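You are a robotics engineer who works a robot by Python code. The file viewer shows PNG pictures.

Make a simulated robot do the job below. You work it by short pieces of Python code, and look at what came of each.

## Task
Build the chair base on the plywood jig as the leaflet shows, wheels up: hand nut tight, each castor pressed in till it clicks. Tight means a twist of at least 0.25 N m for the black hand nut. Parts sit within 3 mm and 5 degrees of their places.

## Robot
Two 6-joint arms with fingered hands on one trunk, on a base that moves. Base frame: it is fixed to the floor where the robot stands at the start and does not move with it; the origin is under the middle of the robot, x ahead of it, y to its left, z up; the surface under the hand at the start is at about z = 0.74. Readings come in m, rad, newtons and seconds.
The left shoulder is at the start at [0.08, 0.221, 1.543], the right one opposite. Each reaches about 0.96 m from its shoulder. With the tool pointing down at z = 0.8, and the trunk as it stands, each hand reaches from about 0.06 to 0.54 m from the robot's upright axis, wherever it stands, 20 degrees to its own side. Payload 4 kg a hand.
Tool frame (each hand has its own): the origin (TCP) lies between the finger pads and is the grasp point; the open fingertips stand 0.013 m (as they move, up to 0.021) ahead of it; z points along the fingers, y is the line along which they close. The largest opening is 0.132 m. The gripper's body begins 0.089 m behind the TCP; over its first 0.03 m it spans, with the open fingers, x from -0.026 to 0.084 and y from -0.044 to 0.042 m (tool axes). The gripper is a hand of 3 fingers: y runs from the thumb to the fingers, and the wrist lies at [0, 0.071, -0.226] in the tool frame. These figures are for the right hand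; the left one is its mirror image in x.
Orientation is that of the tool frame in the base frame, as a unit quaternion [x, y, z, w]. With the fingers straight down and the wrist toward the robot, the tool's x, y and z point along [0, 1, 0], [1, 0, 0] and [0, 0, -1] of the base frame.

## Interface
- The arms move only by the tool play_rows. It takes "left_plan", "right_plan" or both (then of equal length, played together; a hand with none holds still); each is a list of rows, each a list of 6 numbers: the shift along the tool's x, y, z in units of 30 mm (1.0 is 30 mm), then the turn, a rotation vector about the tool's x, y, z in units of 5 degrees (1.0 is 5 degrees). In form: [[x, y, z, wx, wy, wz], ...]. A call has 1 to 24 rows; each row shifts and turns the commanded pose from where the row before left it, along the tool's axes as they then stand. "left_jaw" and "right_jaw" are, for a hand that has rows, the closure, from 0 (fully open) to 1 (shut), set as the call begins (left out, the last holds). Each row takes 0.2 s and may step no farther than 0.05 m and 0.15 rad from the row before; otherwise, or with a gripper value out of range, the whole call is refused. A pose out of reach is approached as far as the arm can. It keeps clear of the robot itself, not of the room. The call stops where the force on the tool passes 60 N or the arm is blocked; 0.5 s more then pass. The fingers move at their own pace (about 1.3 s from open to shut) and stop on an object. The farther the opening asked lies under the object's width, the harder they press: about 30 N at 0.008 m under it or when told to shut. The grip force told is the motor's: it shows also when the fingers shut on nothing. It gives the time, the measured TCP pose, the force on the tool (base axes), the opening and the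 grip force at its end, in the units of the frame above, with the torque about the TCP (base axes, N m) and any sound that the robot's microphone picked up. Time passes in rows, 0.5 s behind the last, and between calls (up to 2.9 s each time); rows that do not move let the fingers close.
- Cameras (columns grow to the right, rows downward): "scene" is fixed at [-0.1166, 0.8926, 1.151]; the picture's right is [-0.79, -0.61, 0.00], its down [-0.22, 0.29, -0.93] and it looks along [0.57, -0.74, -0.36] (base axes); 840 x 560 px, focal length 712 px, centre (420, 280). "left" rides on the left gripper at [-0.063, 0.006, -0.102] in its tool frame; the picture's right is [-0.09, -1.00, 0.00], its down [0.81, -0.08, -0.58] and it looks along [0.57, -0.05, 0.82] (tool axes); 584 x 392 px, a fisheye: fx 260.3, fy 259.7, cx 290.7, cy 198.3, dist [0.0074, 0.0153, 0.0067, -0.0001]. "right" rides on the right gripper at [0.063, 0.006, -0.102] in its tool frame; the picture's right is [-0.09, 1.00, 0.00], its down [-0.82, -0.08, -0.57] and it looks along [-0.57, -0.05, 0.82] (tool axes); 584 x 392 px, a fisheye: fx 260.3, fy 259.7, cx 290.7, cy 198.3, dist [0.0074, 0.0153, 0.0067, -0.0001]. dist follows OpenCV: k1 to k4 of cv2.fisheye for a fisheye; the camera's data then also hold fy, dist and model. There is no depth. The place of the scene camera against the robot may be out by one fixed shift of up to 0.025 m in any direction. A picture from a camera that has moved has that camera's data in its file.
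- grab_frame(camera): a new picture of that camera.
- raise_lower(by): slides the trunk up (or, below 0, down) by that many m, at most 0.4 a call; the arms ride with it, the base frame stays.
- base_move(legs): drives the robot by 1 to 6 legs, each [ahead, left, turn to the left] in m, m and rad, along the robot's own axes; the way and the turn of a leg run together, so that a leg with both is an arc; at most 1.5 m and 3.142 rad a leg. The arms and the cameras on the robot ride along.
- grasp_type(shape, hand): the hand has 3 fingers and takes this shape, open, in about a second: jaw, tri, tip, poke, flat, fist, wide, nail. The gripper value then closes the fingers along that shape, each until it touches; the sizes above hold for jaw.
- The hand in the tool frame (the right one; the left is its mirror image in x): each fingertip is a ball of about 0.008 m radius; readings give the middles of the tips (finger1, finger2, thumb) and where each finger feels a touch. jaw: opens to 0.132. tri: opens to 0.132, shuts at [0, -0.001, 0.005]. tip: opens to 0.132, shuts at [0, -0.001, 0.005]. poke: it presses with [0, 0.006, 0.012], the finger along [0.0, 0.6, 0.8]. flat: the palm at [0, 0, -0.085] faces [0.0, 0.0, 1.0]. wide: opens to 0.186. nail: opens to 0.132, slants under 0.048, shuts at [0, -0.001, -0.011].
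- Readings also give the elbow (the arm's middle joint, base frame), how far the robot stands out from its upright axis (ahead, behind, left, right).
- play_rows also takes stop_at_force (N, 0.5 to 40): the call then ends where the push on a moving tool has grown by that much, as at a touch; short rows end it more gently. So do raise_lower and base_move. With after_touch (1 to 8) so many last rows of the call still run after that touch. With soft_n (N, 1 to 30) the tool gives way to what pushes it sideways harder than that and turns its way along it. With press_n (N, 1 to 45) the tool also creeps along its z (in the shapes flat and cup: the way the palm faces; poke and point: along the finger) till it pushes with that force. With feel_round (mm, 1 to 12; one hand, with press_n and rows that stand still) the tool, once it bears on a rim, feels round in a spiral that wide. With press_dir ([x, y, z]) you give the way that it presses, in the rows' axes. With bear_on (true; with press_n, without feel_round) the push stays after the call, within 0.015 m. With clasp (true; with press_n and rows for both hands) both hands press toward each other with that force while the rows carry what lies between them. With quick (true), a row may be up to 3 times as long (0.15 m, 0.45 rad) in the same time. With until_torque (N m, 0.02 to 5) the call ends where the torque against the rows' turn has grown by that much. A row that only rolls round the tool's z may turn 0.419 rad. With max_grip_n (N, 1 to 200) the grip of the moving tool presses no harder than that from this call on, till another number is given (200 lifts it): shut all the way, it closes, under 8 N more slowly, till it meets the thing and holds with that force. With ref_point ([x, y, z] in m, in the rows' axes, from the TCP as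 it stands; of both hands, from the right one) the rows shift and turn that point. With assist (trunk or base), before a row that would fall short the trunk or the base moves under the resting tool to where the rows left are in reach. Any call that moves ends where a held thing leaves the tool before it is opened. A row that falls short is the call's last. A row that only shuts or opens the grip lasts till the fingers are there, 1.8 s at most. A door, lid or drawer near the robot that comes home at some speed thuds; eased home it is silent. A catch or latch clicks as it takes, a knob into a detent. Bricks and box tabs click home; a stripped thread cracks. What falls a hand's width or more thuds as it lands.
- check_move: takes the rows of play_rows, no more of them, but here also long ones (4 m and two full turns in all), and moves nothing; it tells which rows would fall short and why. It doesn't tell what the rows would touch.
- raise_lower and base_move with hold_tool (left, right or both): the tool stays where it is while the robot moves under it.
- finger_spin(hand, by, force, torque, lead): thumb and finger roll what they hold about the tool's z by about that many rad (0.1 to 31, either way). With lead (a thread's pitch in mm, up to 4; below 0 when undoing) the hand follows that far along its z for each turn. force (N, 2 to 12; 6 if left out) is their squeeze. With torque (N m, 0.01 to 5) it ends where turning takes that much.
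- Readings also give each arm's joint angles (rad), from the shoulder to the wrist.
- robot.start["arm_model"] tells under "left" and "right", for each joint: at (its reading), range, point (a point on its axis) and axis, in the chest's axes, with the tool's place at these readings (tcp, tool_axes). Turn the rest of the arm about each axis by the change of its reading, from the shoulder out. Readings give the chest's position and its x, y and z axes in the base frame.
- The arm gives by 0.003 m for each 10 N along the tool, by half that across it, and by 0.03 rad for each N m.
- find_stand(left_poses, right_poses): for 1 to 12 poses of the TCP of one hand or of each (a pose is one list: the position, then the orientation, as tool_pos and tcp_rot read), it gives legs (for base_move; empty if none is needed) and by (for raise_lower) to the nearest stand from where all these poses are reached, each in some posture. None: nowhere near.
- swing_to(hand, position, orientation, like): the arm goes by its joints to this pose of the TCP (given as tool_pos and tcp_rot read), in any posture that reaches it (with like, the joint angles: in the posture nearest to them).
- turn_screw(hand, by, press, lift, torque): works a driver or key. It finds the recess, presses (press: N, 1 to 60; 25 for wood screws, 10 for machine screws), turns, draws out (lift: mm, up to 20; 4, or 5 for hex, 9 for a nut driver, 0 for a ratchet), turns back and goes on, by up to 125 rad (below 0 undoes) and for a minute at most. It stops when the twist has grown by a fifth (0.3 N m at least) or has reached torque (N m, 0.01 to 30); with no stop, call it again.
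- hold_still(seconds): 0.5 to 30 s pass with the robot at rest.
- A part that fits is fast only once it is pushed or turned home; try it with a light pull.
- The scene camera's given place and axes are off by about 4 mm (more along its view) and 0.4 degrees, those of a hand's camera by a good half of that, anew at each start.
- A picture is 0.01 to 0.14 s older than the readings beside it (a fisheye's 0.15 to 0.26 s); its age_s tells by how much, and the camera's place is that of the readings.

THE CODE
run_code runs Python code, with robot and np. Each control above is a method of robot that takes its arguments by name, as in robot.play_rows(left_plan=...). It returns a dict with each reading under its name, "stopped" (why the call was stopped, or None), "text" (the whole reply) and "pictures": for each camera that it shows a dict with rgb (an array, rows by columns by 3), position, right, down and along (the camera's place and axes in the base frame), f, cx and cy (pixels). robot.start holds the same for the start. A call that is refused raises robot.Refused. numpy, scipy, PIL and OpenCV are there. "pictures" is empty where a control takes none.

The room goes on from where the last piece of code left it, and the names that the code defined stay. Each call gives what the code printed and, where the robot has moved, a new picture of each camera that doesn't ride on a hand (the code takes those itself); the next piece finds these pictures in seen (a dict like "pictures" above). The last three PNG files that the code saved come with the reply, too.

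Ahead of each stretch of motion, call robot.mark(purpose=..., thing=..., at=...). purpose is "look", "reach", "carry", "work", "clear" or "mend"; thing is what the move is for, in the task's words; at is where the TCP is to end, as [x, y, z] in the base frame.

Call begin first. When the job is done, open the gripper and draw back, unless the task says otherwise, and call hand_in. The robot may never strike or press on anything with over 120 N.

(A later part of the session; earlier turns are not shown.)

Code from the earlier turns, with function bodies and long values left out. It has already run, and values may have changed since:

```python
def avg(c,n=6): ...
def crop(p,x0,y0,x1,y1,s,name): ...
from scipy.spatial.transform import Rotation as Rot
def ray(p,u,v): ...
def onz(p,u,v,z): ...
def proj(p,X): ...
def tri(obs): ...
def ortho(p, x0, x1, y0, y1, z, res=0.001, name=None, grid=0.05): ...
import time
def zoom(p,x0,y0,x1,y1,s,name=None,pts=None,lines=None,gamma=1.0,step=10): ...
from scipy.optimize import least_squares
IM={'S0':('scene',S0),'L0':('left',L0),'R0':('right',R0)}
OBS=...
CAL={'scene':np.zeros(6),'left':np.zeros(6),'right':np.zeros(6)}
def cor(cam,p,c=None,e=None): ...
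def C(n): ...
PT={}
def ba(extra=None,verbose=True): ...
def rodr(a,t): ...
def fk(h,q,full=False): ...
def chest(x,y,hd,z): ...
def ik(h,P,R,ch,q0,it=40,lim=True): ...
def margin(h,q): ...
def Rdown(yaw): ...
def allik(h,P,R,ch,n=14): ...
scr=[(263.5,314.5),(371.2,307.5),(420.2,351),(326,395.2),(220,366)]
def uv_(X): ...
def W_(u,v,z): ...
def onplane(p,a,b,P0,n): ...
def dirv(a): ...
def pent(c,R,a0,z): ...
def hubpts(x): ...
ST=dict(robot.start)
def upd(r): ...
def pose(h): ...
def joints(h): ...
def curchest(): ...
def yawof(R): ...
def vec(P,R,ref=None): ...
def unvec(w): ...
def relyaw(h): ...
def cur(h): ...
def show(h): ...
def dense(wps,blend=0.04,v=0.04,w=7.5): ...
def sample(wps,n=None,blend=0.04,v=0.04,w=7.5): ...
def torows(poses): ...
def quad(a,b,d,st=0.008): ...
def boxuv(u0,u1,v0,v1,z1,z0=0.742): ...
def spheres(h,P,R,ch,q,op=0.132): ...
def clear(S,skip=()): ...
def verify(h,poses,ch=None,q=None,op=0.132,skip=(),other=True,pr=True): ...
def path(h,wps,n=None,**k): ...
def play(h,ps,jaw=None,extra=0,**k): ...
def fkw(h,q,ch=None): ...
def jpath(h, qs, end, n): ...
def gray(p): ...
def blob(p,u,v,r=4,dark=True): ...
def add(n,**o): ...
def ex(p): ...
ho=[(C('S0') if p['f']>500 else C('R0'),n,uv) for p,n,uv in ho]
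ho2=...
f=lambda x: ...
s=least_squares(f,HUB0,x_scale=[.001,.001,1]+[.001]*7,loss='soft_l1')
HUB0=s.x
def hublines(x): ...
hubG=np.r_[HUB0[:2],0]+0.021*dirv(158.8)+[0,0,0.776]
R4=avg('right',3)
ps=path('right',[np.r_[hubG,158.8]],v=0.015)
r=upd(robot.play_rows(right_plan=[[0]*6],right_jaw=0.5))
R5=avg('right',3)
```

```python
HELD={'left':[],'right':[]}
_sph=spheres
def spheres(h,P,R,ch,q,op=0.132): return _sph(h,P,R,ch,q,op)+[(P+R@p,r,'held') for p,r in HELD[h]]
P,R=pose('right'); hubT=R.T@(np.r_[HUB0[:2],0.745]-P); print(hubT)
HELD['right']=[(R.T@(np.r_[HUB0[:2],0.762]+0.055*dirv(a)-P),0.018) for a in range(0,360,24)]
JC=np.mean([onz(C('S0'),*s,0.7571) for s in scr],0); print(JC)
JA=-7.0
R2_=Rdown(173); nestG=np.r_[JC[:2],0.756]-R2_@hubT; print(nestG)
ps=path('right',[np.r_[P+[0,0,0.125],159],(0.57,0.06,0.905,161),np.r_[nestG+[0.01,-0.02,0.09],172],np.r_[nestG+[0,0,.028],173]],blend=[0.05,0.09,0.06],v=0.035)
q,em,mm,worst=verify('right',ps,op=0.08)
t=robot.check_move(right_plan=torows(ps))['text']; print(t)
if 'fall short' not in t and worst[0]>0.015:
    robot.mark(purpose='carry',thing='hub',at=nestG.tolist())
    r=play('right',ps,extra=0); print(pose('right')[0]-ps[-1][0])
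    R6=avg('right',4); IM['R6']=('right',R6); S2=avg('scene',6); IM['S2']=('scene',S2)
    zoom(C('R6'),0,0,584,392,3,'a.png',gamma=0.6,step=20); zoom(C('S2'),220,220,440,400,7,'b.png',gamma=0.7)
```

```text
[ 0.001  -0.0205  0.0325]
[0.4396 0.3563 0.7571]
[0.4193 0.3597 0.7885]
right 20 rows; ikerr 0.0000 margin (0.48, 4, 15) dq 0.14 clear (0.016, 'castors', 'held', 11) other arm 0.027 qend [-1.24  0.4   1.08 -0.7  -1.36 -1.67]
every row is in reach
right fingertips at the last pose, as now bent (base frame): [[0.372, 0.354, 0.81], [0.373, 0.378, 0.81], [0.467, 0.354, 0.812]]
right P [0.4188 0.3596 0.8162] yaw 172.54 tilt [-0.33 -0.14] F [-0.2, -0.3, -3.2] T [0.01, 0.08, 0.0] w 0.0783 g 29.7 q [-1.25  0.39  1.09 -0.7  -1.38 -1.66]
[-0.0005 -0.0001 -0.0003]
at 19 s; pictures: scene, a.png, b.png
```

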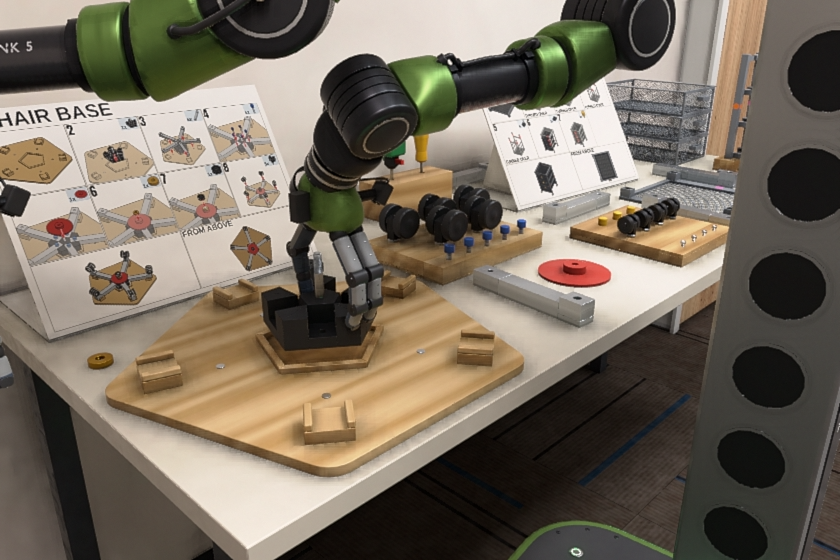

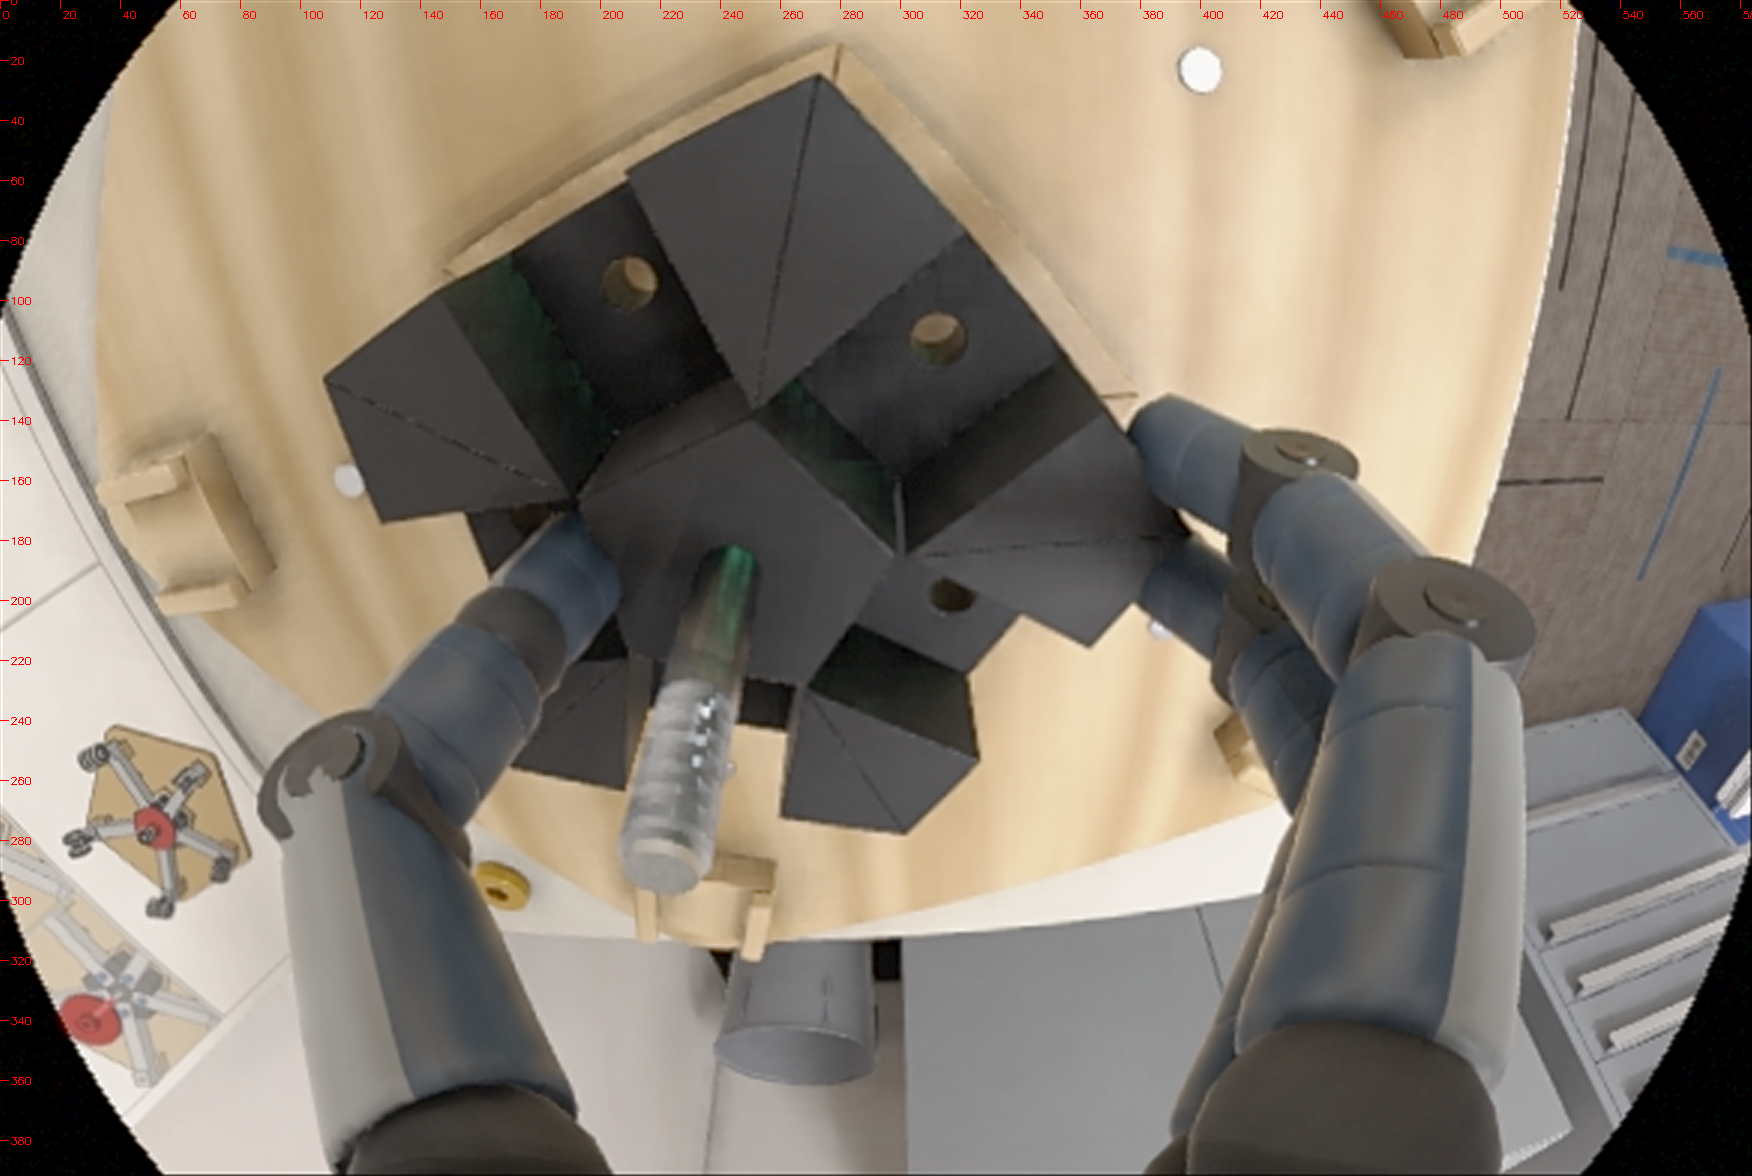

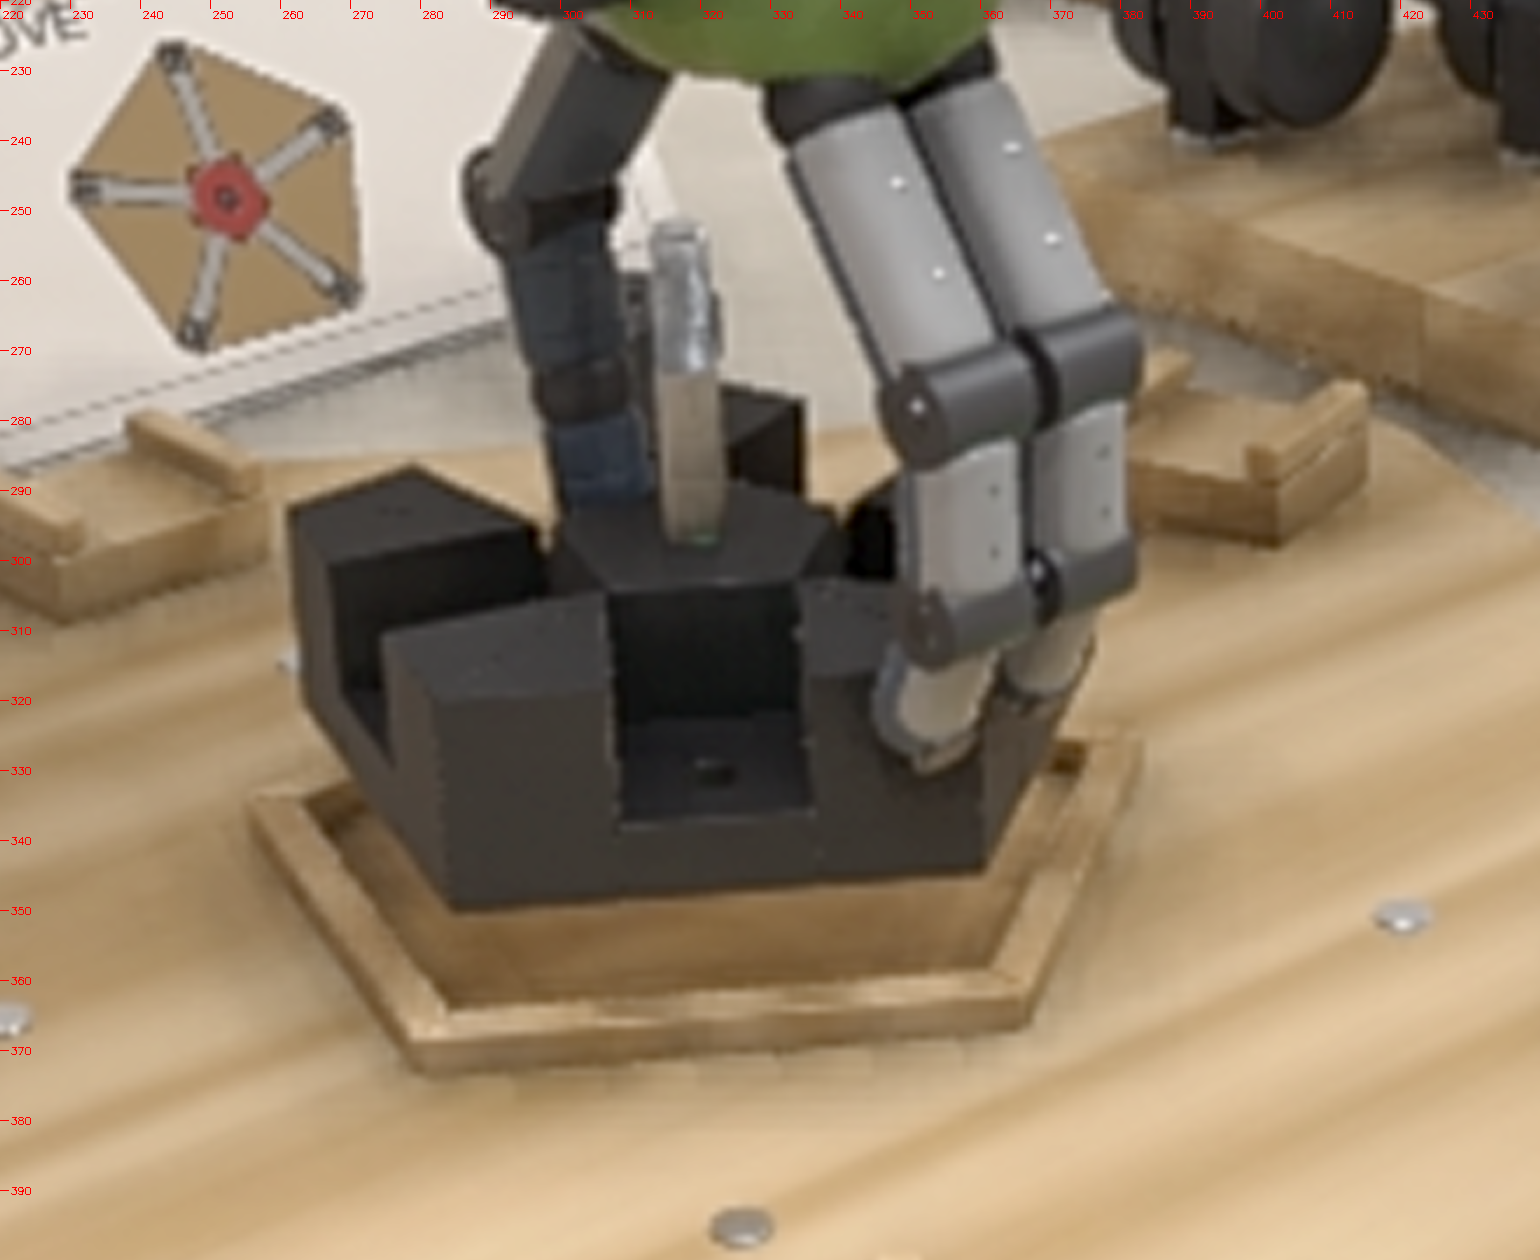

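```python
Z=lambda z:np.array([0,0,z])
def jigpts(x):
    cx,cy,a,z0,rs_,Ro,Ri,hn,r0,r1,wo,wi,hb,hr=x; c=np.array([cx,cy,z0]); D={}
    for k in range(5):  # k-th leg direction a+72k ; nest corner at a+36+72k
        n=dirv(a+72*k); t=dirv(a+72*k+90); m=dirv(a+36+72*k)
        D[f's{k}']=c+rs_*n+Z(0.0007); D[f'no{k}']=c+Ro*m+Z(hn); D[f'ni{k}']=c+Ri*m+Z(hn); D[f'nob{k}']=c+Ro*m; D[f'nib{k}']=c+Ri*m
        for rn,r in(('i',r0),('o',r1)):
            for sn,s in(('p',1),('m',-1)):
                b=c+r*n+s*wo*t; D[f'cb{k}{rn}{sn}']=b; D[f'cm{k}{rn}{sn}']=b+Z(hb); D[f'ct{k}{rn}{sn}']=b+Z(hr); D[f'cr{k}{rn}{sn}']=c+r*n+s*wi*t+Z(hr)
    return D
MOD={'jig':[jigpts,np.array([0.4396,0.3563,-7,0.7564,0.119,0.081,0.072,0.007,0.17,0.205,0.023,0.016,0.013,0.02])],
     'hub0':[hubpts,HUB0.copy()],'hub1':[hubpts,HUB0+np.r_[0.4396-HUB0[0],0.3563-HUB0[1],14,0,.039,.039,0,.039,0,0]]}
MO=[('hub0',i,m,uv) for n,m in dict(hh0='h0',hh1='h1',hh2='h2',hh4='h4',ht0='t0',ht2='t2',ht3='t3',ht4='t4').items() for i,uv in OBS[n].items()]
MO+=[('hub0','S0' if p['f']>500 else 'R0',n,uv) for p,n,uv in ho if not n.startswith('it') and n not in('h4','t0','h1','t2')]
for n in['hh0','hh1','hh2','hh4','ht0','ht2','ht3','ht4']: del OBS[n]
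def mo(m,i,sc,off,**o): MO.extend([(m,i,n,(off[0]+uv[0]/sc,off[1]+uv[1]/sc)) for n,uv in o.items()])
mo('hub0','R4',2.5,(0,0),t2=(345,271),t0=(939,376),t4=(749,608),t3=(455,562),h0=(764,249),h1=(556,212),h4=(779,430),ot2m=(380,375),ot4p=(872,459),ot3p=(655,596),ot3m=(545,577))
mo('hub1','R6',3,(0,0),t1=(820,73),t2=(324,379),t4=(905,834),ot1m=(626,172),ot1p=(438,292),ot2m=(383,523),ot0p=(968,236),ot4p=(1090,648),ot4m=(979,760),ot3p=(781,818),ot3m=(625,791),h0=(938,338),h1=(630,283),h4=(952,596))
mo('hub1','S2',7,(220,220),b4=(450,912),b0=(985,871),b3=(305,705),t3=(288,512),t4=(437,699),ot4m=(611,690),of4m=(620,823),of4p=(813,811),h4=(714,774),ot3m=(328,564),ot3p=(383,634),ot2p=(411,465))
mo('jig','R6',3,(0,0),no3=(839,43),no2=(1138,396),no4=(442,270),s3=(1200,69),s0=(349,480),s2=(1160,627))
mo('jig','S0',10,(240,295),no0=(150,392),no4=(785,160),no3=(1432,307),no2=(1275,668),no1=(385,738),ni0=(232,402),ni4=(786,187),ni3=(1355,318),ni2=(1222,638),ni1=(440,695),nob2=(1272,715),nob1=(390,785),nib4=(790,240))
mo('jig','S0',1,(0,0),s0=scr[0],s4=scr[1],s3=scr[2],s2=scr[3],s1=scr[4])
mo('jig','S0',4,(30,240),cb2om=(1099,815),cb2op=(1301,800),cm2om=(1096,765),cm2op=(1300,750),ct1om=(423,468),ct1op=(447,548),cb1op=(456,612),cb1ip=(609,579),cb0ip=(797,278),cb0im=(915,238),cb0op=(733,243),cb4ip=(1373,212),cb4im=(1491,232),cb4om=(1543,197),ct2im=(1093,653),cr2im=(1121,651),ct2ip=(1285,637),cr2ip=(1257,640))
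mo('jig','L0',4,(0,0),ct1om=(774,143),ct1op=(929,214),cr1om=(798,153),cr1op=(906,203),cb2om=(1656,178))
for n,k in dict(scr0='s0',scr1='s4',scr2='s3',scr3='s2').items():
    MO+=[('jig',i,k,uv) for i,uv in OBS[n].items() if i!='S0']; del OBS[n]
for n in['crA1','crA2','crB1']: del OBS[n]
add('washer',R6=(166.3,297.7))
def ba2(extra=None,verbose=False,sig_im=(0.0003,0.001)):
    names=[n for n in OBS if len(OBS[n])>=2]; mods=list(MOD)
    X0=[PT[n] if n in PT else tri([(C(i),*uv) for i,uv in OBS[n].items()])[0] for n in names]
    byim={i:([(k,OBS[n][i]) for k,n in enumerate(names) if i in OBS[n]],[(m,n,uv) for m,j,n,uv in MO if j==i]) for i in IM}
    byim={i:v for i,v in byim.items() if v[0] or v[1]}
    sz=np.cumsum([18]+[len(MOD[m][1]) for m in mods]); x0=np.r_[CAL['scene'],CAL['left'],CAL['right'],np.concatenate([MOD[m][1] for m in mods]),np.ravel(X0)]
    cache={}
    def mp(m,v):
        key=(m,v.tobytes())
        if key not in cache: cache[key]=MOD[m][0](v)
        return cache[key]
    def res(x):
        cal={'scene':x[:6],'left':x[6:12],'right':x[12:18]}; X=x[sz[-1]:].reshape(-1,3); r=[]; mv={m:x[sz[k]:sz[k+1]] for k,m in enumerate(mods)}; D={m:mp(m,mv[m]) for m in mods}
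        for i,(a,b) in byim.items():
            p=cor(IM[i][0],IM[i][1],cal[IM[i][0]])
            W=[X[k] for k,_ in a]+[D[m][n] for m,n,_ in b]; uv=[u for _,u in a]+[u for _,_,u in b]
            r.append(((proj(p,np.array(W))-np.array(uv))/(0.4 if IM[i][0]=='scene' else 0.6)).ravel())
        r+=[x[:3]/0.015,x[3:6]/0.006,x[6:9]/0.002,x[9:12]/0.004,x[12:15]/0.002,x[15:18]/0.004]
        if extra: r.append(np.array(extra(dict(zip(names,X)),mv)))
        return np.concatenate(r)
    s=least_squares(res,x0,x_scale='jac',loss='soft_l1',f_scale=2,max_nfev=25); x=s.x
    CAL.update(scene=x[:6],left=x[6:12],right=x[12:18])
    for k,m in enumerate(mods): MOD[m][1]=x[sz[k]:sz[k+1]]; print(m,MOD[m][1])
    for n,X in zip(names,x[sz[-1]:].reshape(-1,3)): PT[n]=X
    for i,(a,b) in byim.items():
        e={names[k]:proj(C(i),PT[names[k]])[0]-uv for k,uv in a}; e.update({m+'.'+n:proj(C(i),mp(m,MOD[m][1])[n])[0]-uv for m,n,uv in b})
        print(i,'mean',np.mean(list(e.values()),0).round(2),'rms %.2f'%np.sqrt(np.mean(np.square(list(e.values())))),{k:v.round(1).tolist() for k,v in e.items() if np.abs(v).max()>1.4})
    print(CAL)
def ex2(p,m):
    r=[(p[f'pin{k}'][2]-p['pin4'][2])/.0003 for k in(1,2,3,5)]+[(p['drv'][2]-p['ydrv'][2])/.0005,(p['drv'][2]-p['tb'][2])/.001,(p['leaf2'][2]-p['leaf_out'][2])/.002]
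    r+=[(p['leg1p'][2]-p['leg2p'][2])/.0003,(p['leg1s'][2]-p['leg2s'][2])/.0003]
    sh=lambda x:np.r_[x[3],x[5]-x[4],x[6],x[7]-x[4],x[8],x[9]]
    for k in m:
        if k.startswith('hub'): 
            r+=[(m[k][8]-0.0215)/0.001]
            if k!='hub0': r+=list((sh(m[k])-sh(m['hub0']))/0.0001)
    return r
t0=time.time(); ba2(ex2); print(time.time()-t0)
```

```text
jig [ 0.4415  0.3575 -7.3563  0.7564  0.1194  0.0814  0.072   0.0067  0.1655  0.204   0.0234  0.0164  0.0137  0.0204]
hub0 [  0.7473   0.0016 158.8059   0.0714   0.7452   0.7822   0.0156   0.7579   0.0215   0.0431]
hub1 [  0.4396   0.3579 172.48     0.0715   0.7822   0.8192   0.0157   0.7949   0.0215   0.0431]
S0 mean [0.   0.03] rms 0.34 {}
L0 mean [0.02 0.01] rms 0.21 {}
R0 mean [ 0.02 -0.03] rms 0.32 {}
R1 mean [ 0.27 -0.14] rms 0.46 {'hub0.t2': [0.2, -1.4]}
R2 mean [-0.18  0.22] rms 0.54 {}
R3 mean [-0.18 -0.09] rms 0.54 {'hub0.h1': [-1.5, 0.6]}
R4 mean [-0.08 -0.  ] rms 0.31 {}
R6 mean [-0.07  0.01] rms 0.95 {'washer': [-1.5, 0.6], 'hub1.ot0p': [-1.7, -0.9], 'jig.no3': [-0.1, -1.7], 'jig.no4': [-2.6, -0.3], 'jig.s3': [1.6, -0.2], 'jig.s0': [-2.5, 0.7], 'jig.s2': [1.7, 1.0]}
S2 mean [-0.03 -0.18] rms 0.44 {}
{'scene': array([-0.0081,  0.0072,  0.0037, -0.0078,  0.0104, -0.001 ]), 'left': array([-0.0004,  0.0011,  0.0008, -0.0018,  0.0008,  0.003 ]), 'right': array([-0.0001,  0.0009,  0.0004, -0.0089, -0.0036,  0.006 ])}
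3.8668291568756104
at 19 s; pictures: none, as the robot has not moved
```

```python
EIM={}
def C(n): return cor(IM[n][0],IM[n][1],None,EIM.get(n))
def ba2(extra=None,sig_im=(0.0008,0.002)):
    names=[n for n in OBS if len(OBS[n])>=2]; mods=list(MOD)
    X0=[PT[n] if n in PT else tri([(C(i),*uv) for i,uv in OBS[n].items()])[0] for n in names]
    byim={i:([(k,OBS[n][i]) for k,n in enumerate(names) if i in OBS[n]],[(m,n,uv) for m,j,n,uv in MO if j==i]) for i in IM}
    byim={i:v for i,v in byim.items() if v[0] or v[1]}; hi=[i for i in byim if IM[i][0]!='scene']
    sz=np.cumsum([18+6*len(hi)]+[len(MOD[m][1]) for m in mods]); x0=np.r_[CAL['scene'],CAL['left'],CAL['right'],np.concatenate([EIM.get(i,np.zeros(6)) for i in hi]),np.concatenate([MOD[m][1] for m in mods]),np.ravel(X0)]
    cache={}
    def mp(m,v):
        key=(m,v.tobytes())
        if key not in cache: cache[key]=MOD[m][0](v)
        return cache[key]
    def res(x):
        cal={'scene':x[:6],'left':x[6:12],'right':x[12:18]}; E=dict(zip(hi,x[18:sz[0]].reshape(-1,6))); X=x[sz[-1]:].reshape(-1,3); r=[]; mv={m:x[sz[k]:sz[k+1]] for k,m in enumerate(mods)}; D={m:mp(m,mv[m]) for m in mods}
        for i,(a,b) in byim.items():
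            p=cor(IM[i][0],IM[i][1],cal[IM[i][0]],E.get(i))
            W=[X[k] for k,_ in a]+[D[m][n] for m,n,_ in b]; uv=[u for _,u in a]+[u for _,_,u in b]
            r.append(((proj(p,np.array(W))-np.array(uv))/(0.4 if IM[i][0]=='scene' else 0.5)).ravel())
        r+=[x[:3]/0.015,x[3:6]/0.006,x[6:9]/0.002,x[9:12]/0.004,x[12:15]/0.002,x[15:18]/0.004]+[e/np.repeat(sig_im,3) for e in E.values()]
        if extra: r.append(np.array(extra(dict(zip(names,X)),mv)))
        return np.concatenate(r)
    s=least_squares(res,x0,x_scale='jac',loss='soft_l1',f_scale=2,max_nfev=25); x=s.x
    CAL.update(scene=x[:6],left=x[6:12],right=x[12:18]); EIM.update(zip(hi,x[18:sz[0]].reshape(-1,6)))
    for k,m in enumerate(mods): MOD[m][1]=x[sz[k]:sz[k+1]]; print(m,MOD[m][1])
    for n,X in zip(names,x[sz[-1]:].reshape(-1,3)): PT[n]=X
    for i,(a,b) in byim.items():
        e={names[k]:proj(C(i),PT[names[k]])[0]-uv for k,uv in a}; e.update({m+'.'+n:proj(C(i),mp(m,MOD[m][1])[n])[0]-uv for m,n,uv in b})
        print(i,'rms %.2f'%np.sqrt(np.mean(np.square(list(e.values())))),(EIM.get(i,np.zeros(1))*1000).round(1),{k:v.round(1).tolist() for k,v in e.items() if np.abs(v).max()>1.3})
    print(CAL)
ba2(ex2)
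def jiglines(x):
    D=jigpts(x); L=[[D[f'no{k%5}'] for k in range(6)],[D[f'ni{k%5}'] for k in range(6)]]
    for k in range(5):
        L.append([D[f'cb{k}{a}'] for a in('ip','op','om','im','ip')])
        for s in 'pm': L.append([D[f'ct{k}i{s}'],D[f'ct{k}o{s}'],D[f'cr{k}o{s}'],D[f'cr{k}i{s}'],D[f'ct{k}i{s}']])
    return L
zoom(C('R6'),0,0,584,392,3,'a.png',gamma=0.6,step=20,lines=jiglines(MOD['jig'][1])+hublines(MOD['hub1'][1]))
zoom(C('S2'),120,250,520,460,4.5,'b.png',gamma=0.7,lines=jiglines(MOD['jig'][1])+hublines(MOD['hub1'][1]))
```

```text
jig [ 0.4407  0.3577 -7.2507  0.7558  0.1196  0.0816  0.0722  0.0068  0.1658  0.2044  0.0234  0.0164  0.0139  0.0206]
hub0 [  0.7476   0.0021 158.8509   0.0717   0.7443   0.7815   0.0157   0.7569   0.0215   0.0433]
hub1 [  0.4389   0.358  172.5306   0.0718   0.7818   0.819    0.0158   0.7945   0.0215   0.0433]
S0 rms 0.35 [0.] {}
L0 rms 0.18 [ 0.   0.2  0.1 -0.5  0.5  0.4] {}
R0 rms 0.27 [-0.   0.2  0.1  0.9  0.1 -1.1] {}
R1 rms 0.34 [ 0.3 -0.2  0.2 -0.2  0.   0.4] {}
R2 rms 0.45 [-0.1  0.6  0.7  0.1 -0.7 -0.3] {}
R3 rms 0.48 [-0.   0.1 -0.1 -0.3 -1.3  0.2] {'hub0.h1': [-1.4, 0.8]}
R4 rms 0.29 [-0.4  0.   0.   0.1 -0.   0.6] {}
R6 rms 0.83 [ 0.4 -0.5 -0.8 -2.3  1.1  1.2] {'washer': [-1.3, 0.3], 'hub1.ot0p': [-1.7, -0.8], 'jig.no3': [-0.3, -1.3], 'jig.no4': [-2.3, -0.0], 'jig.s0': [-2.1, 0.8], 'jig.s2': [1.3, 0.5]}
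S2 rms 0.50 [0.] {}
{'scene': array([-0.0058,  0.007 ,  0.0018, -0.0087,  0.0085, -0.0018]), 'left': array([ 0.0003,  0.0014,  0.0008, -0.002 ,  0.002 ,  0.0018]), 'right': array([ 0.0002,  0.0012,  0.0008, -0.0072, -0.0032,  0.0047])}
at 19 s; pictures: a.png, b.png
```

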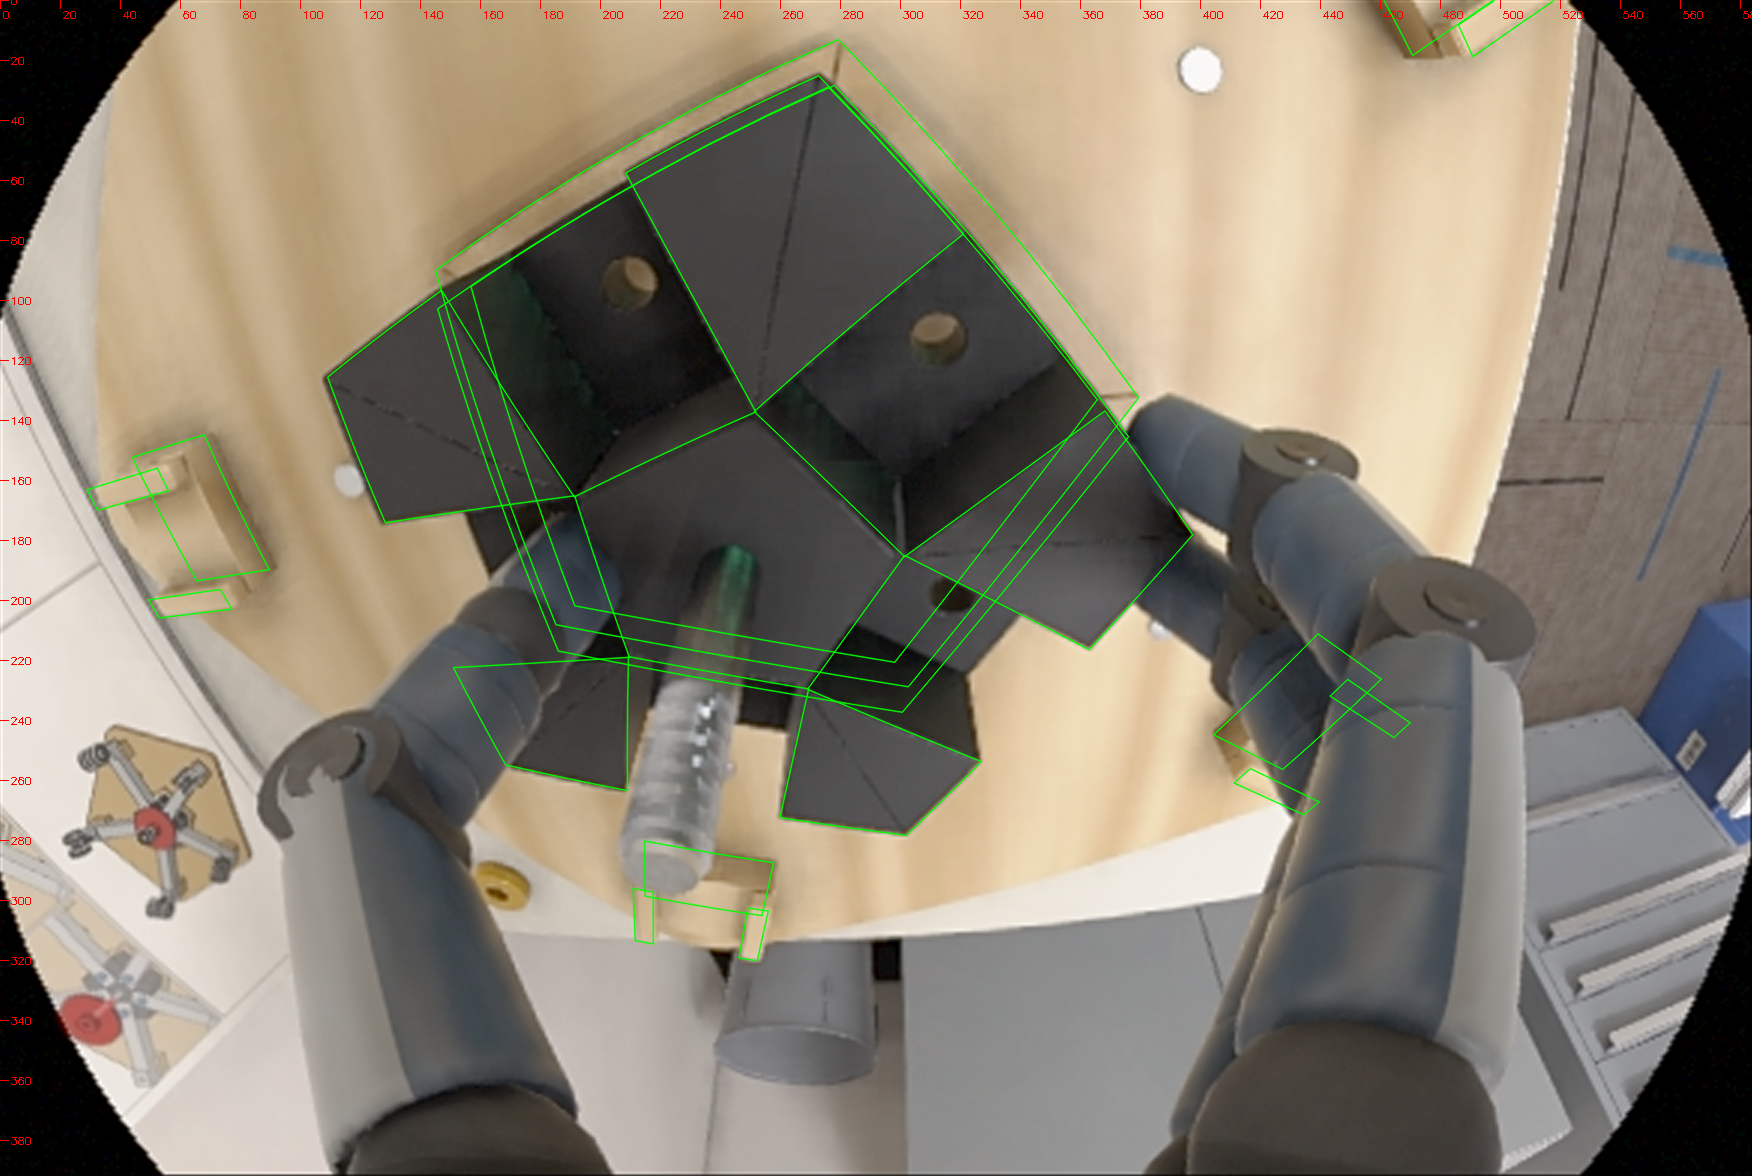

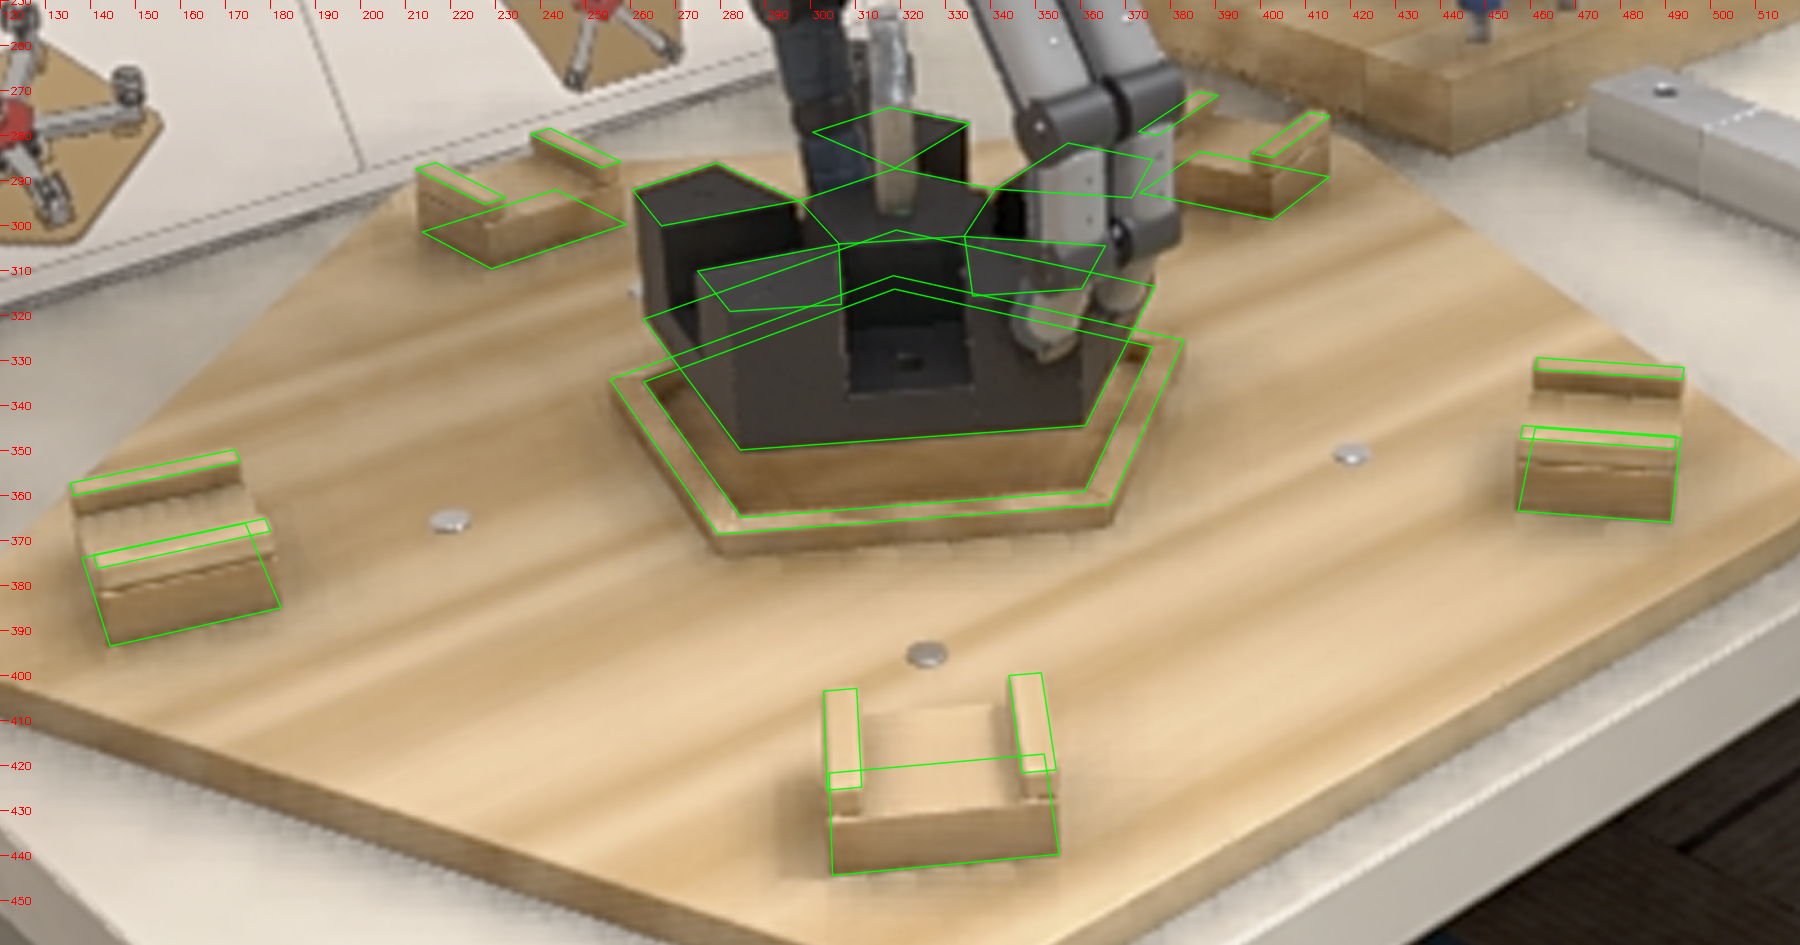

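```python
def hubpts2(x):
    D=hubpts(x[:10]); c=np.array([x[0],x[1],x[5]]); Rm=Rot.from_rotvec(np.radians([x[10],x[11],0])).as_matrix(); return {k:c+Rm@(v-c) for k,v in D.items()}
MOD['hub1']=[hubpts2,np.r_[MOD['hub1'][1][:10],0,0]]
ba2(ex2)
# each camera alone: hub against jig with the shapes fixed
def solo(i):
    b=[(m,n,uv) for m,j,n,uv in MO if j==i and m in('jig','hub1')]; p=C(i)
    def f(x):
        J=MOD['jig'][1].copy(); J[:4]+=x[:4]; H=MOD['hub1'][1].copy(); H[:3]+=x[4:7]; H[[4,5,7]]+=x[7]
        D={'jig':jigpts(J),'hub1':hubpts2(H)}; return np.r_[np.concatenate([proj(p,D[m][n])[0]-uv for m,n,uv in b]),x*0.01]
    s=least_squares(f,np.zeros(8),x_scale='jac'); print(i,s.x,np.sqrt(np.mean(s.fun**2)))
solo('R6'); solo('S2'); solo('S0')
```

```text
jig [ 0.4408  0.3573 -7.2198  0.7554  0.1196  0.0816  0.0722  0.0068  0.1659  0.2045  0.0234  0.0164  0.0139  0.0206]
hub0 [  0.7476   0.002  158.8916   0.0716   0.744    0.7815   0.0157   0.7569   0.0215   0.0432]
hub1 [  0.4387   0.358  172.3523   0.0717   0.782    0.8194   0.0158   0.7949   0.0215   0.0432  -1.1798  -0.2422]
S0 rms 0.35 [0.] {}
L0 rms 0.17 [ 0.1  0.2  0.1 -0.4  0.5  0.4] {}
R0 rms 0.26 [-0.   0.2  0.1  0.1  0.4 -0.9] {}
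R1 rms 0.34 [ 0.4 -0.   0.2 -1.   0.4  0.8] {}
R2 rms 0.44 [-0.1  0.8  0.9 -0.5 -0.2 -0.1] {}
R3 rms 0.47 [-0.1  0.1 -0.1 -0.7 -0.6  0.3] {'hub0.h1': [-1.4, 0.8]}
R4 rms 0.30 [-0.5 -0.2  0.  -0.1 -0.1  0.7] {}
R6 rms 0.65 [ 0.4 -0.4 -0.9  1.3 -0.9  0.1] {'jig.no4': [-1.5, -0.2], 'jig.s0': [-1.4, 0.6], 'jig.s2': [1.7, 0.8]}
S2 rms 0.52 [0.] {'hub1.t3': [-0.6, -1.3]}
{'scene': array([-0.0052,  0.0076,  0.0019, -0.0082,  0.0081, -0.002 ]), 'left': array([ 0.0003,  0.0011,  0.0009, -0.0017,  0.0022,  0.0016]), 'right': array([ 0.0007,  0.0018,  0.0009, -0.0041, -0.0048,  0.0038])}
R6 [-0.      0.0004 -0.0047 -0.0016 -0.     -0.0001 -0.0429  0.0003] 0.3851240864193846
S2 [ 0.      0.      0.      0.      0.0073 -0.0063  0.3668 -0.0047] 0.31145136779546806
S0 [-0.0008  0.0007  0.0071  0.0007  0.      0.      0.      0.    ] 0.3805219566378026
at 19 s; pictures: none, as the robot has not moved
```

```python
P,R=pose('right'); tg=P+[0.0022,-0.0006,0]
ps=path('right',[np.r_[tg[:2],0.806,173.0,0.25,0],np.r_[tg[:2],0.786,173.0,0.25,0]],v=0.005,blend=0.003)
r=play('right',ps,stop_at_force=4); print(r['text'][:200]); print(pose('right')[0]-ps[-1][0])
R7=avg('right',3); IM['R7']=('right',R7); S3=avg('scene',4); IM['S3']=('scene',S3)
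zoom(C('R7'),0,0,584,392,2.5,'a.png',gamma=0.6,step=20); zoom(C('S3'),220,250,440,400,7,'b.png',gamma=0.7)
```

```text
STOPPED stopped in row 7 (right hand): the force on the tool changed by as much as was asked; the commanded pose now lies on the row's line, as far along as the tool got
right P [0.4224 0.3594 0.7959] yaw 173.27 tilt [ 0.4 -0.1] F [-1.5, -0.5, -4.2] T [-0.03, 0.1, -0.02] w 0.0779 g 29.6 q [-1.24  0.4   1.02 -0.71 -1.3  -1.63]
clock: 20.9
left_tool_pos: [0.5434, 0.6941, 0.8527]
left_tcp_rot: [0.708, 0.706, -0.002, -0.001]
left_force: [-0.8, -0.7, -0.1]
left_torque: [-0.02, 0.01, 0.05]
left_gripper_width: 0.1317
left_grip_fo
[0.0014 0.0004 0.0099]
at 21 s; pictures: scene, a.png, b.png
```

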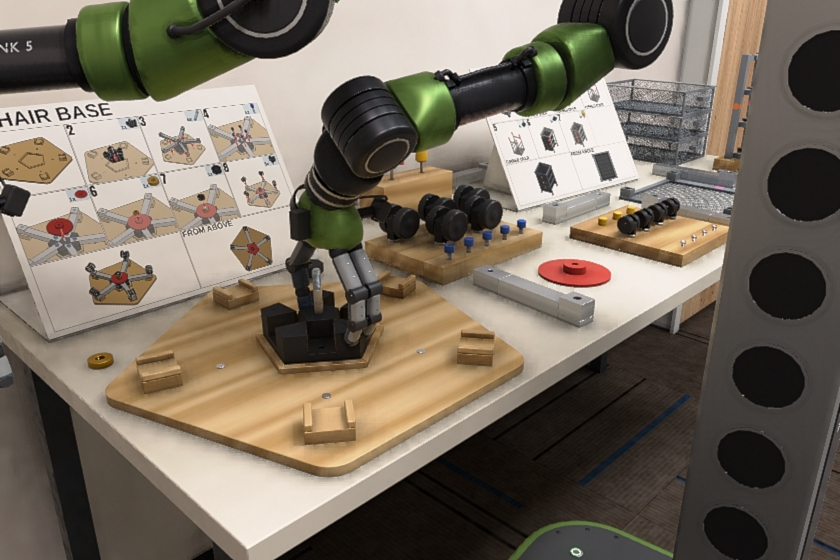

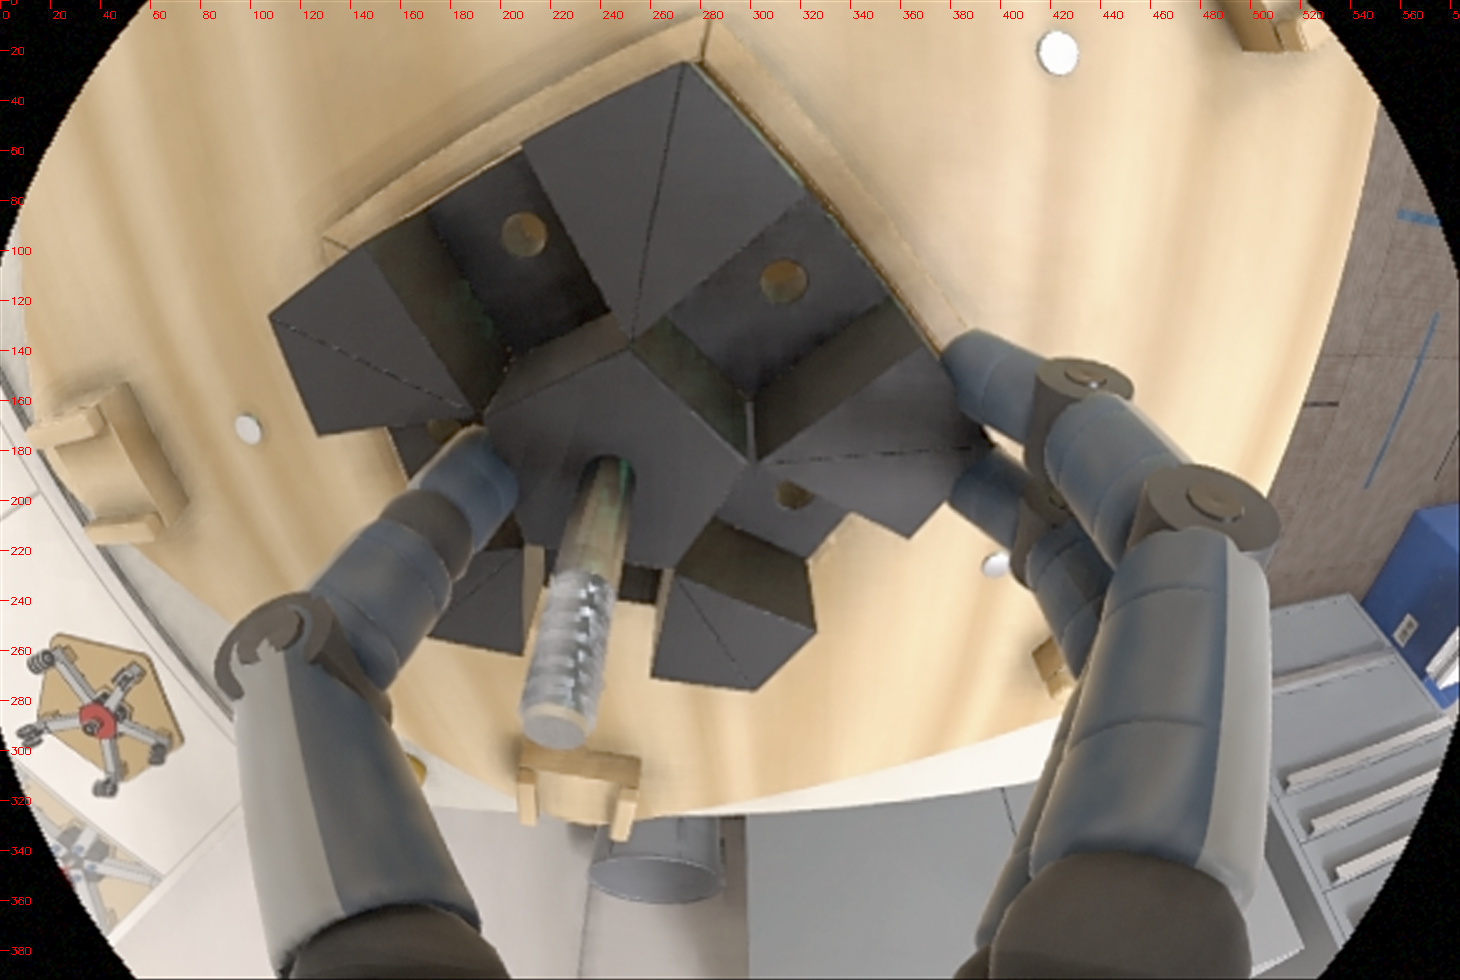

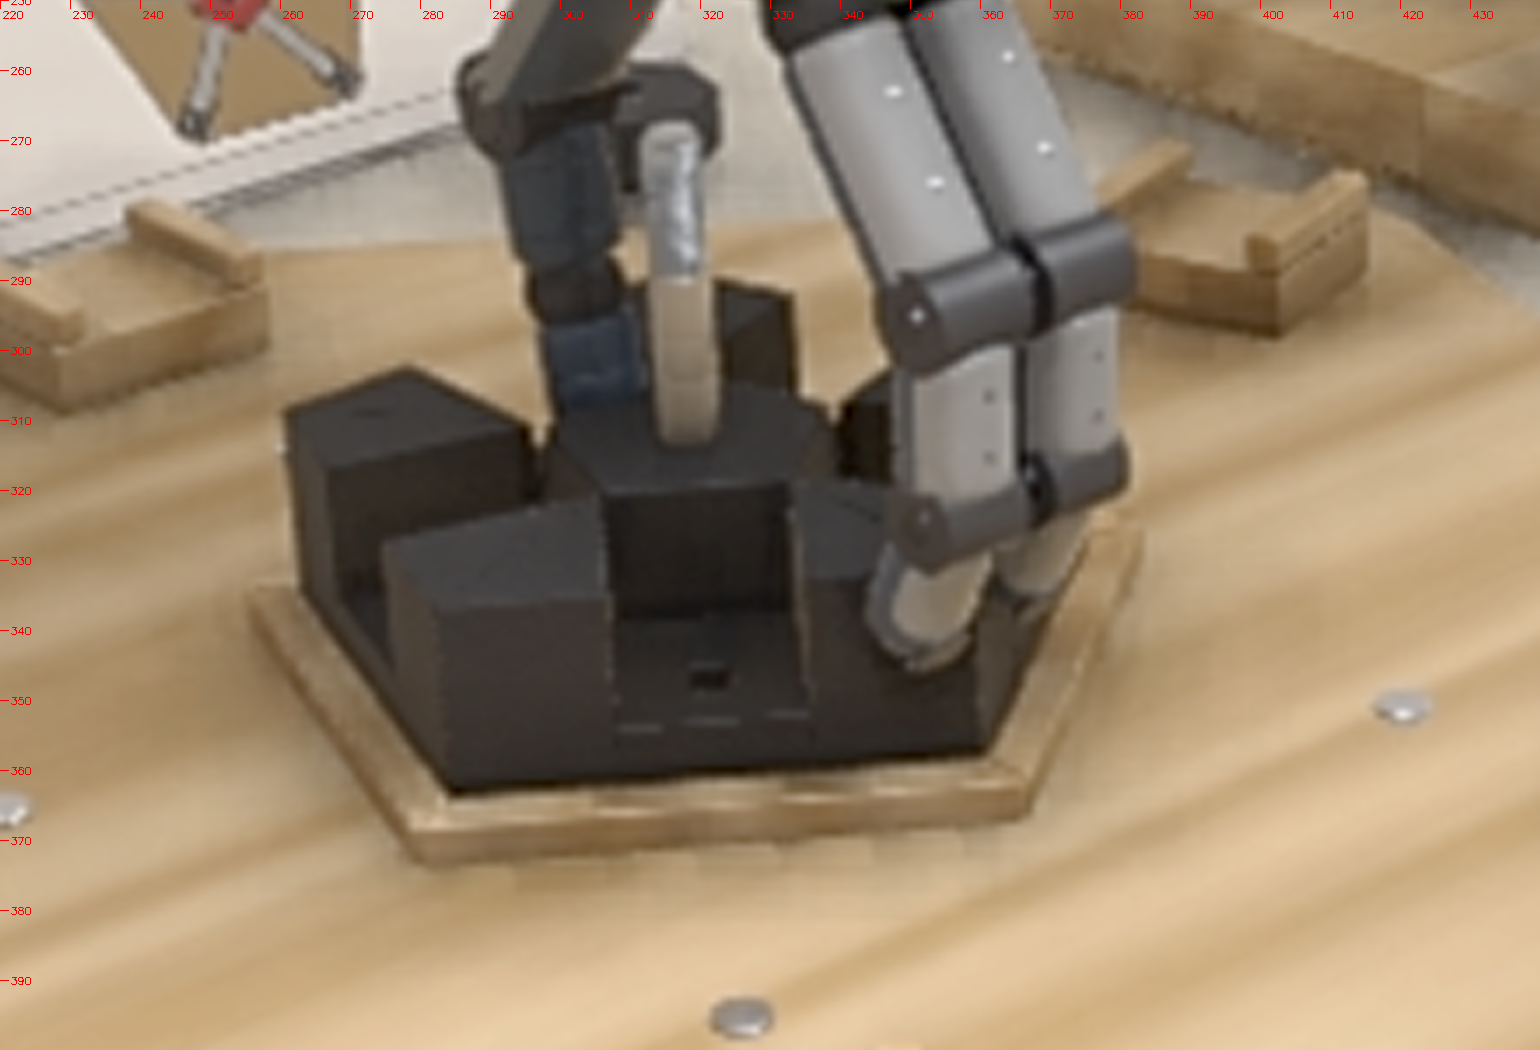

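```python
P,R=pose('right'); tg=P+[-0.0015,-0.0008,0]
ps=[(P,R),unvec(np.r_[tg[:2],P[2],173.0,0.3,0])]+[unvec(np.r_[tg[:2],z,173.0,0.3,0]) for z in(P[2],0.794,0.792,0.790,0.788,0.786)]
r=play('right',ps,stop_at_force=6); print(pose('right')[0]-ps[-1][0])
R7=avg('right',3); IM['R7']=('right',R7); S3=avg('scene',4); IM['S3']=('scene',S3)
zoom(C('R7'),0,0,584,392,2.5,'a.png',gamma=0.6,step=20); zoom(C('S3'),220,250,440,400,7,'b.png',gamma=0.7)
```

```text
STOPPED stopped in row 7 (right hand): the force on the tool changed by as much as was asked; the commanded pose now lies on the row's line, as far along as the tool got
right P [0.4207 0.3594 0.7893] yaw 172.94 tilt [0.41 0.06] F [0.5, 1.0, -2.8] T [0.01, 0.14, 0.04] w 0.0778 g 30.5 q [-1.24  0.41  0.99 -0.71 -1.3  -1.62]
[-0.0002  0.0008  0.0033]
at 23 s; pictures: scene, a.png, b.png
```

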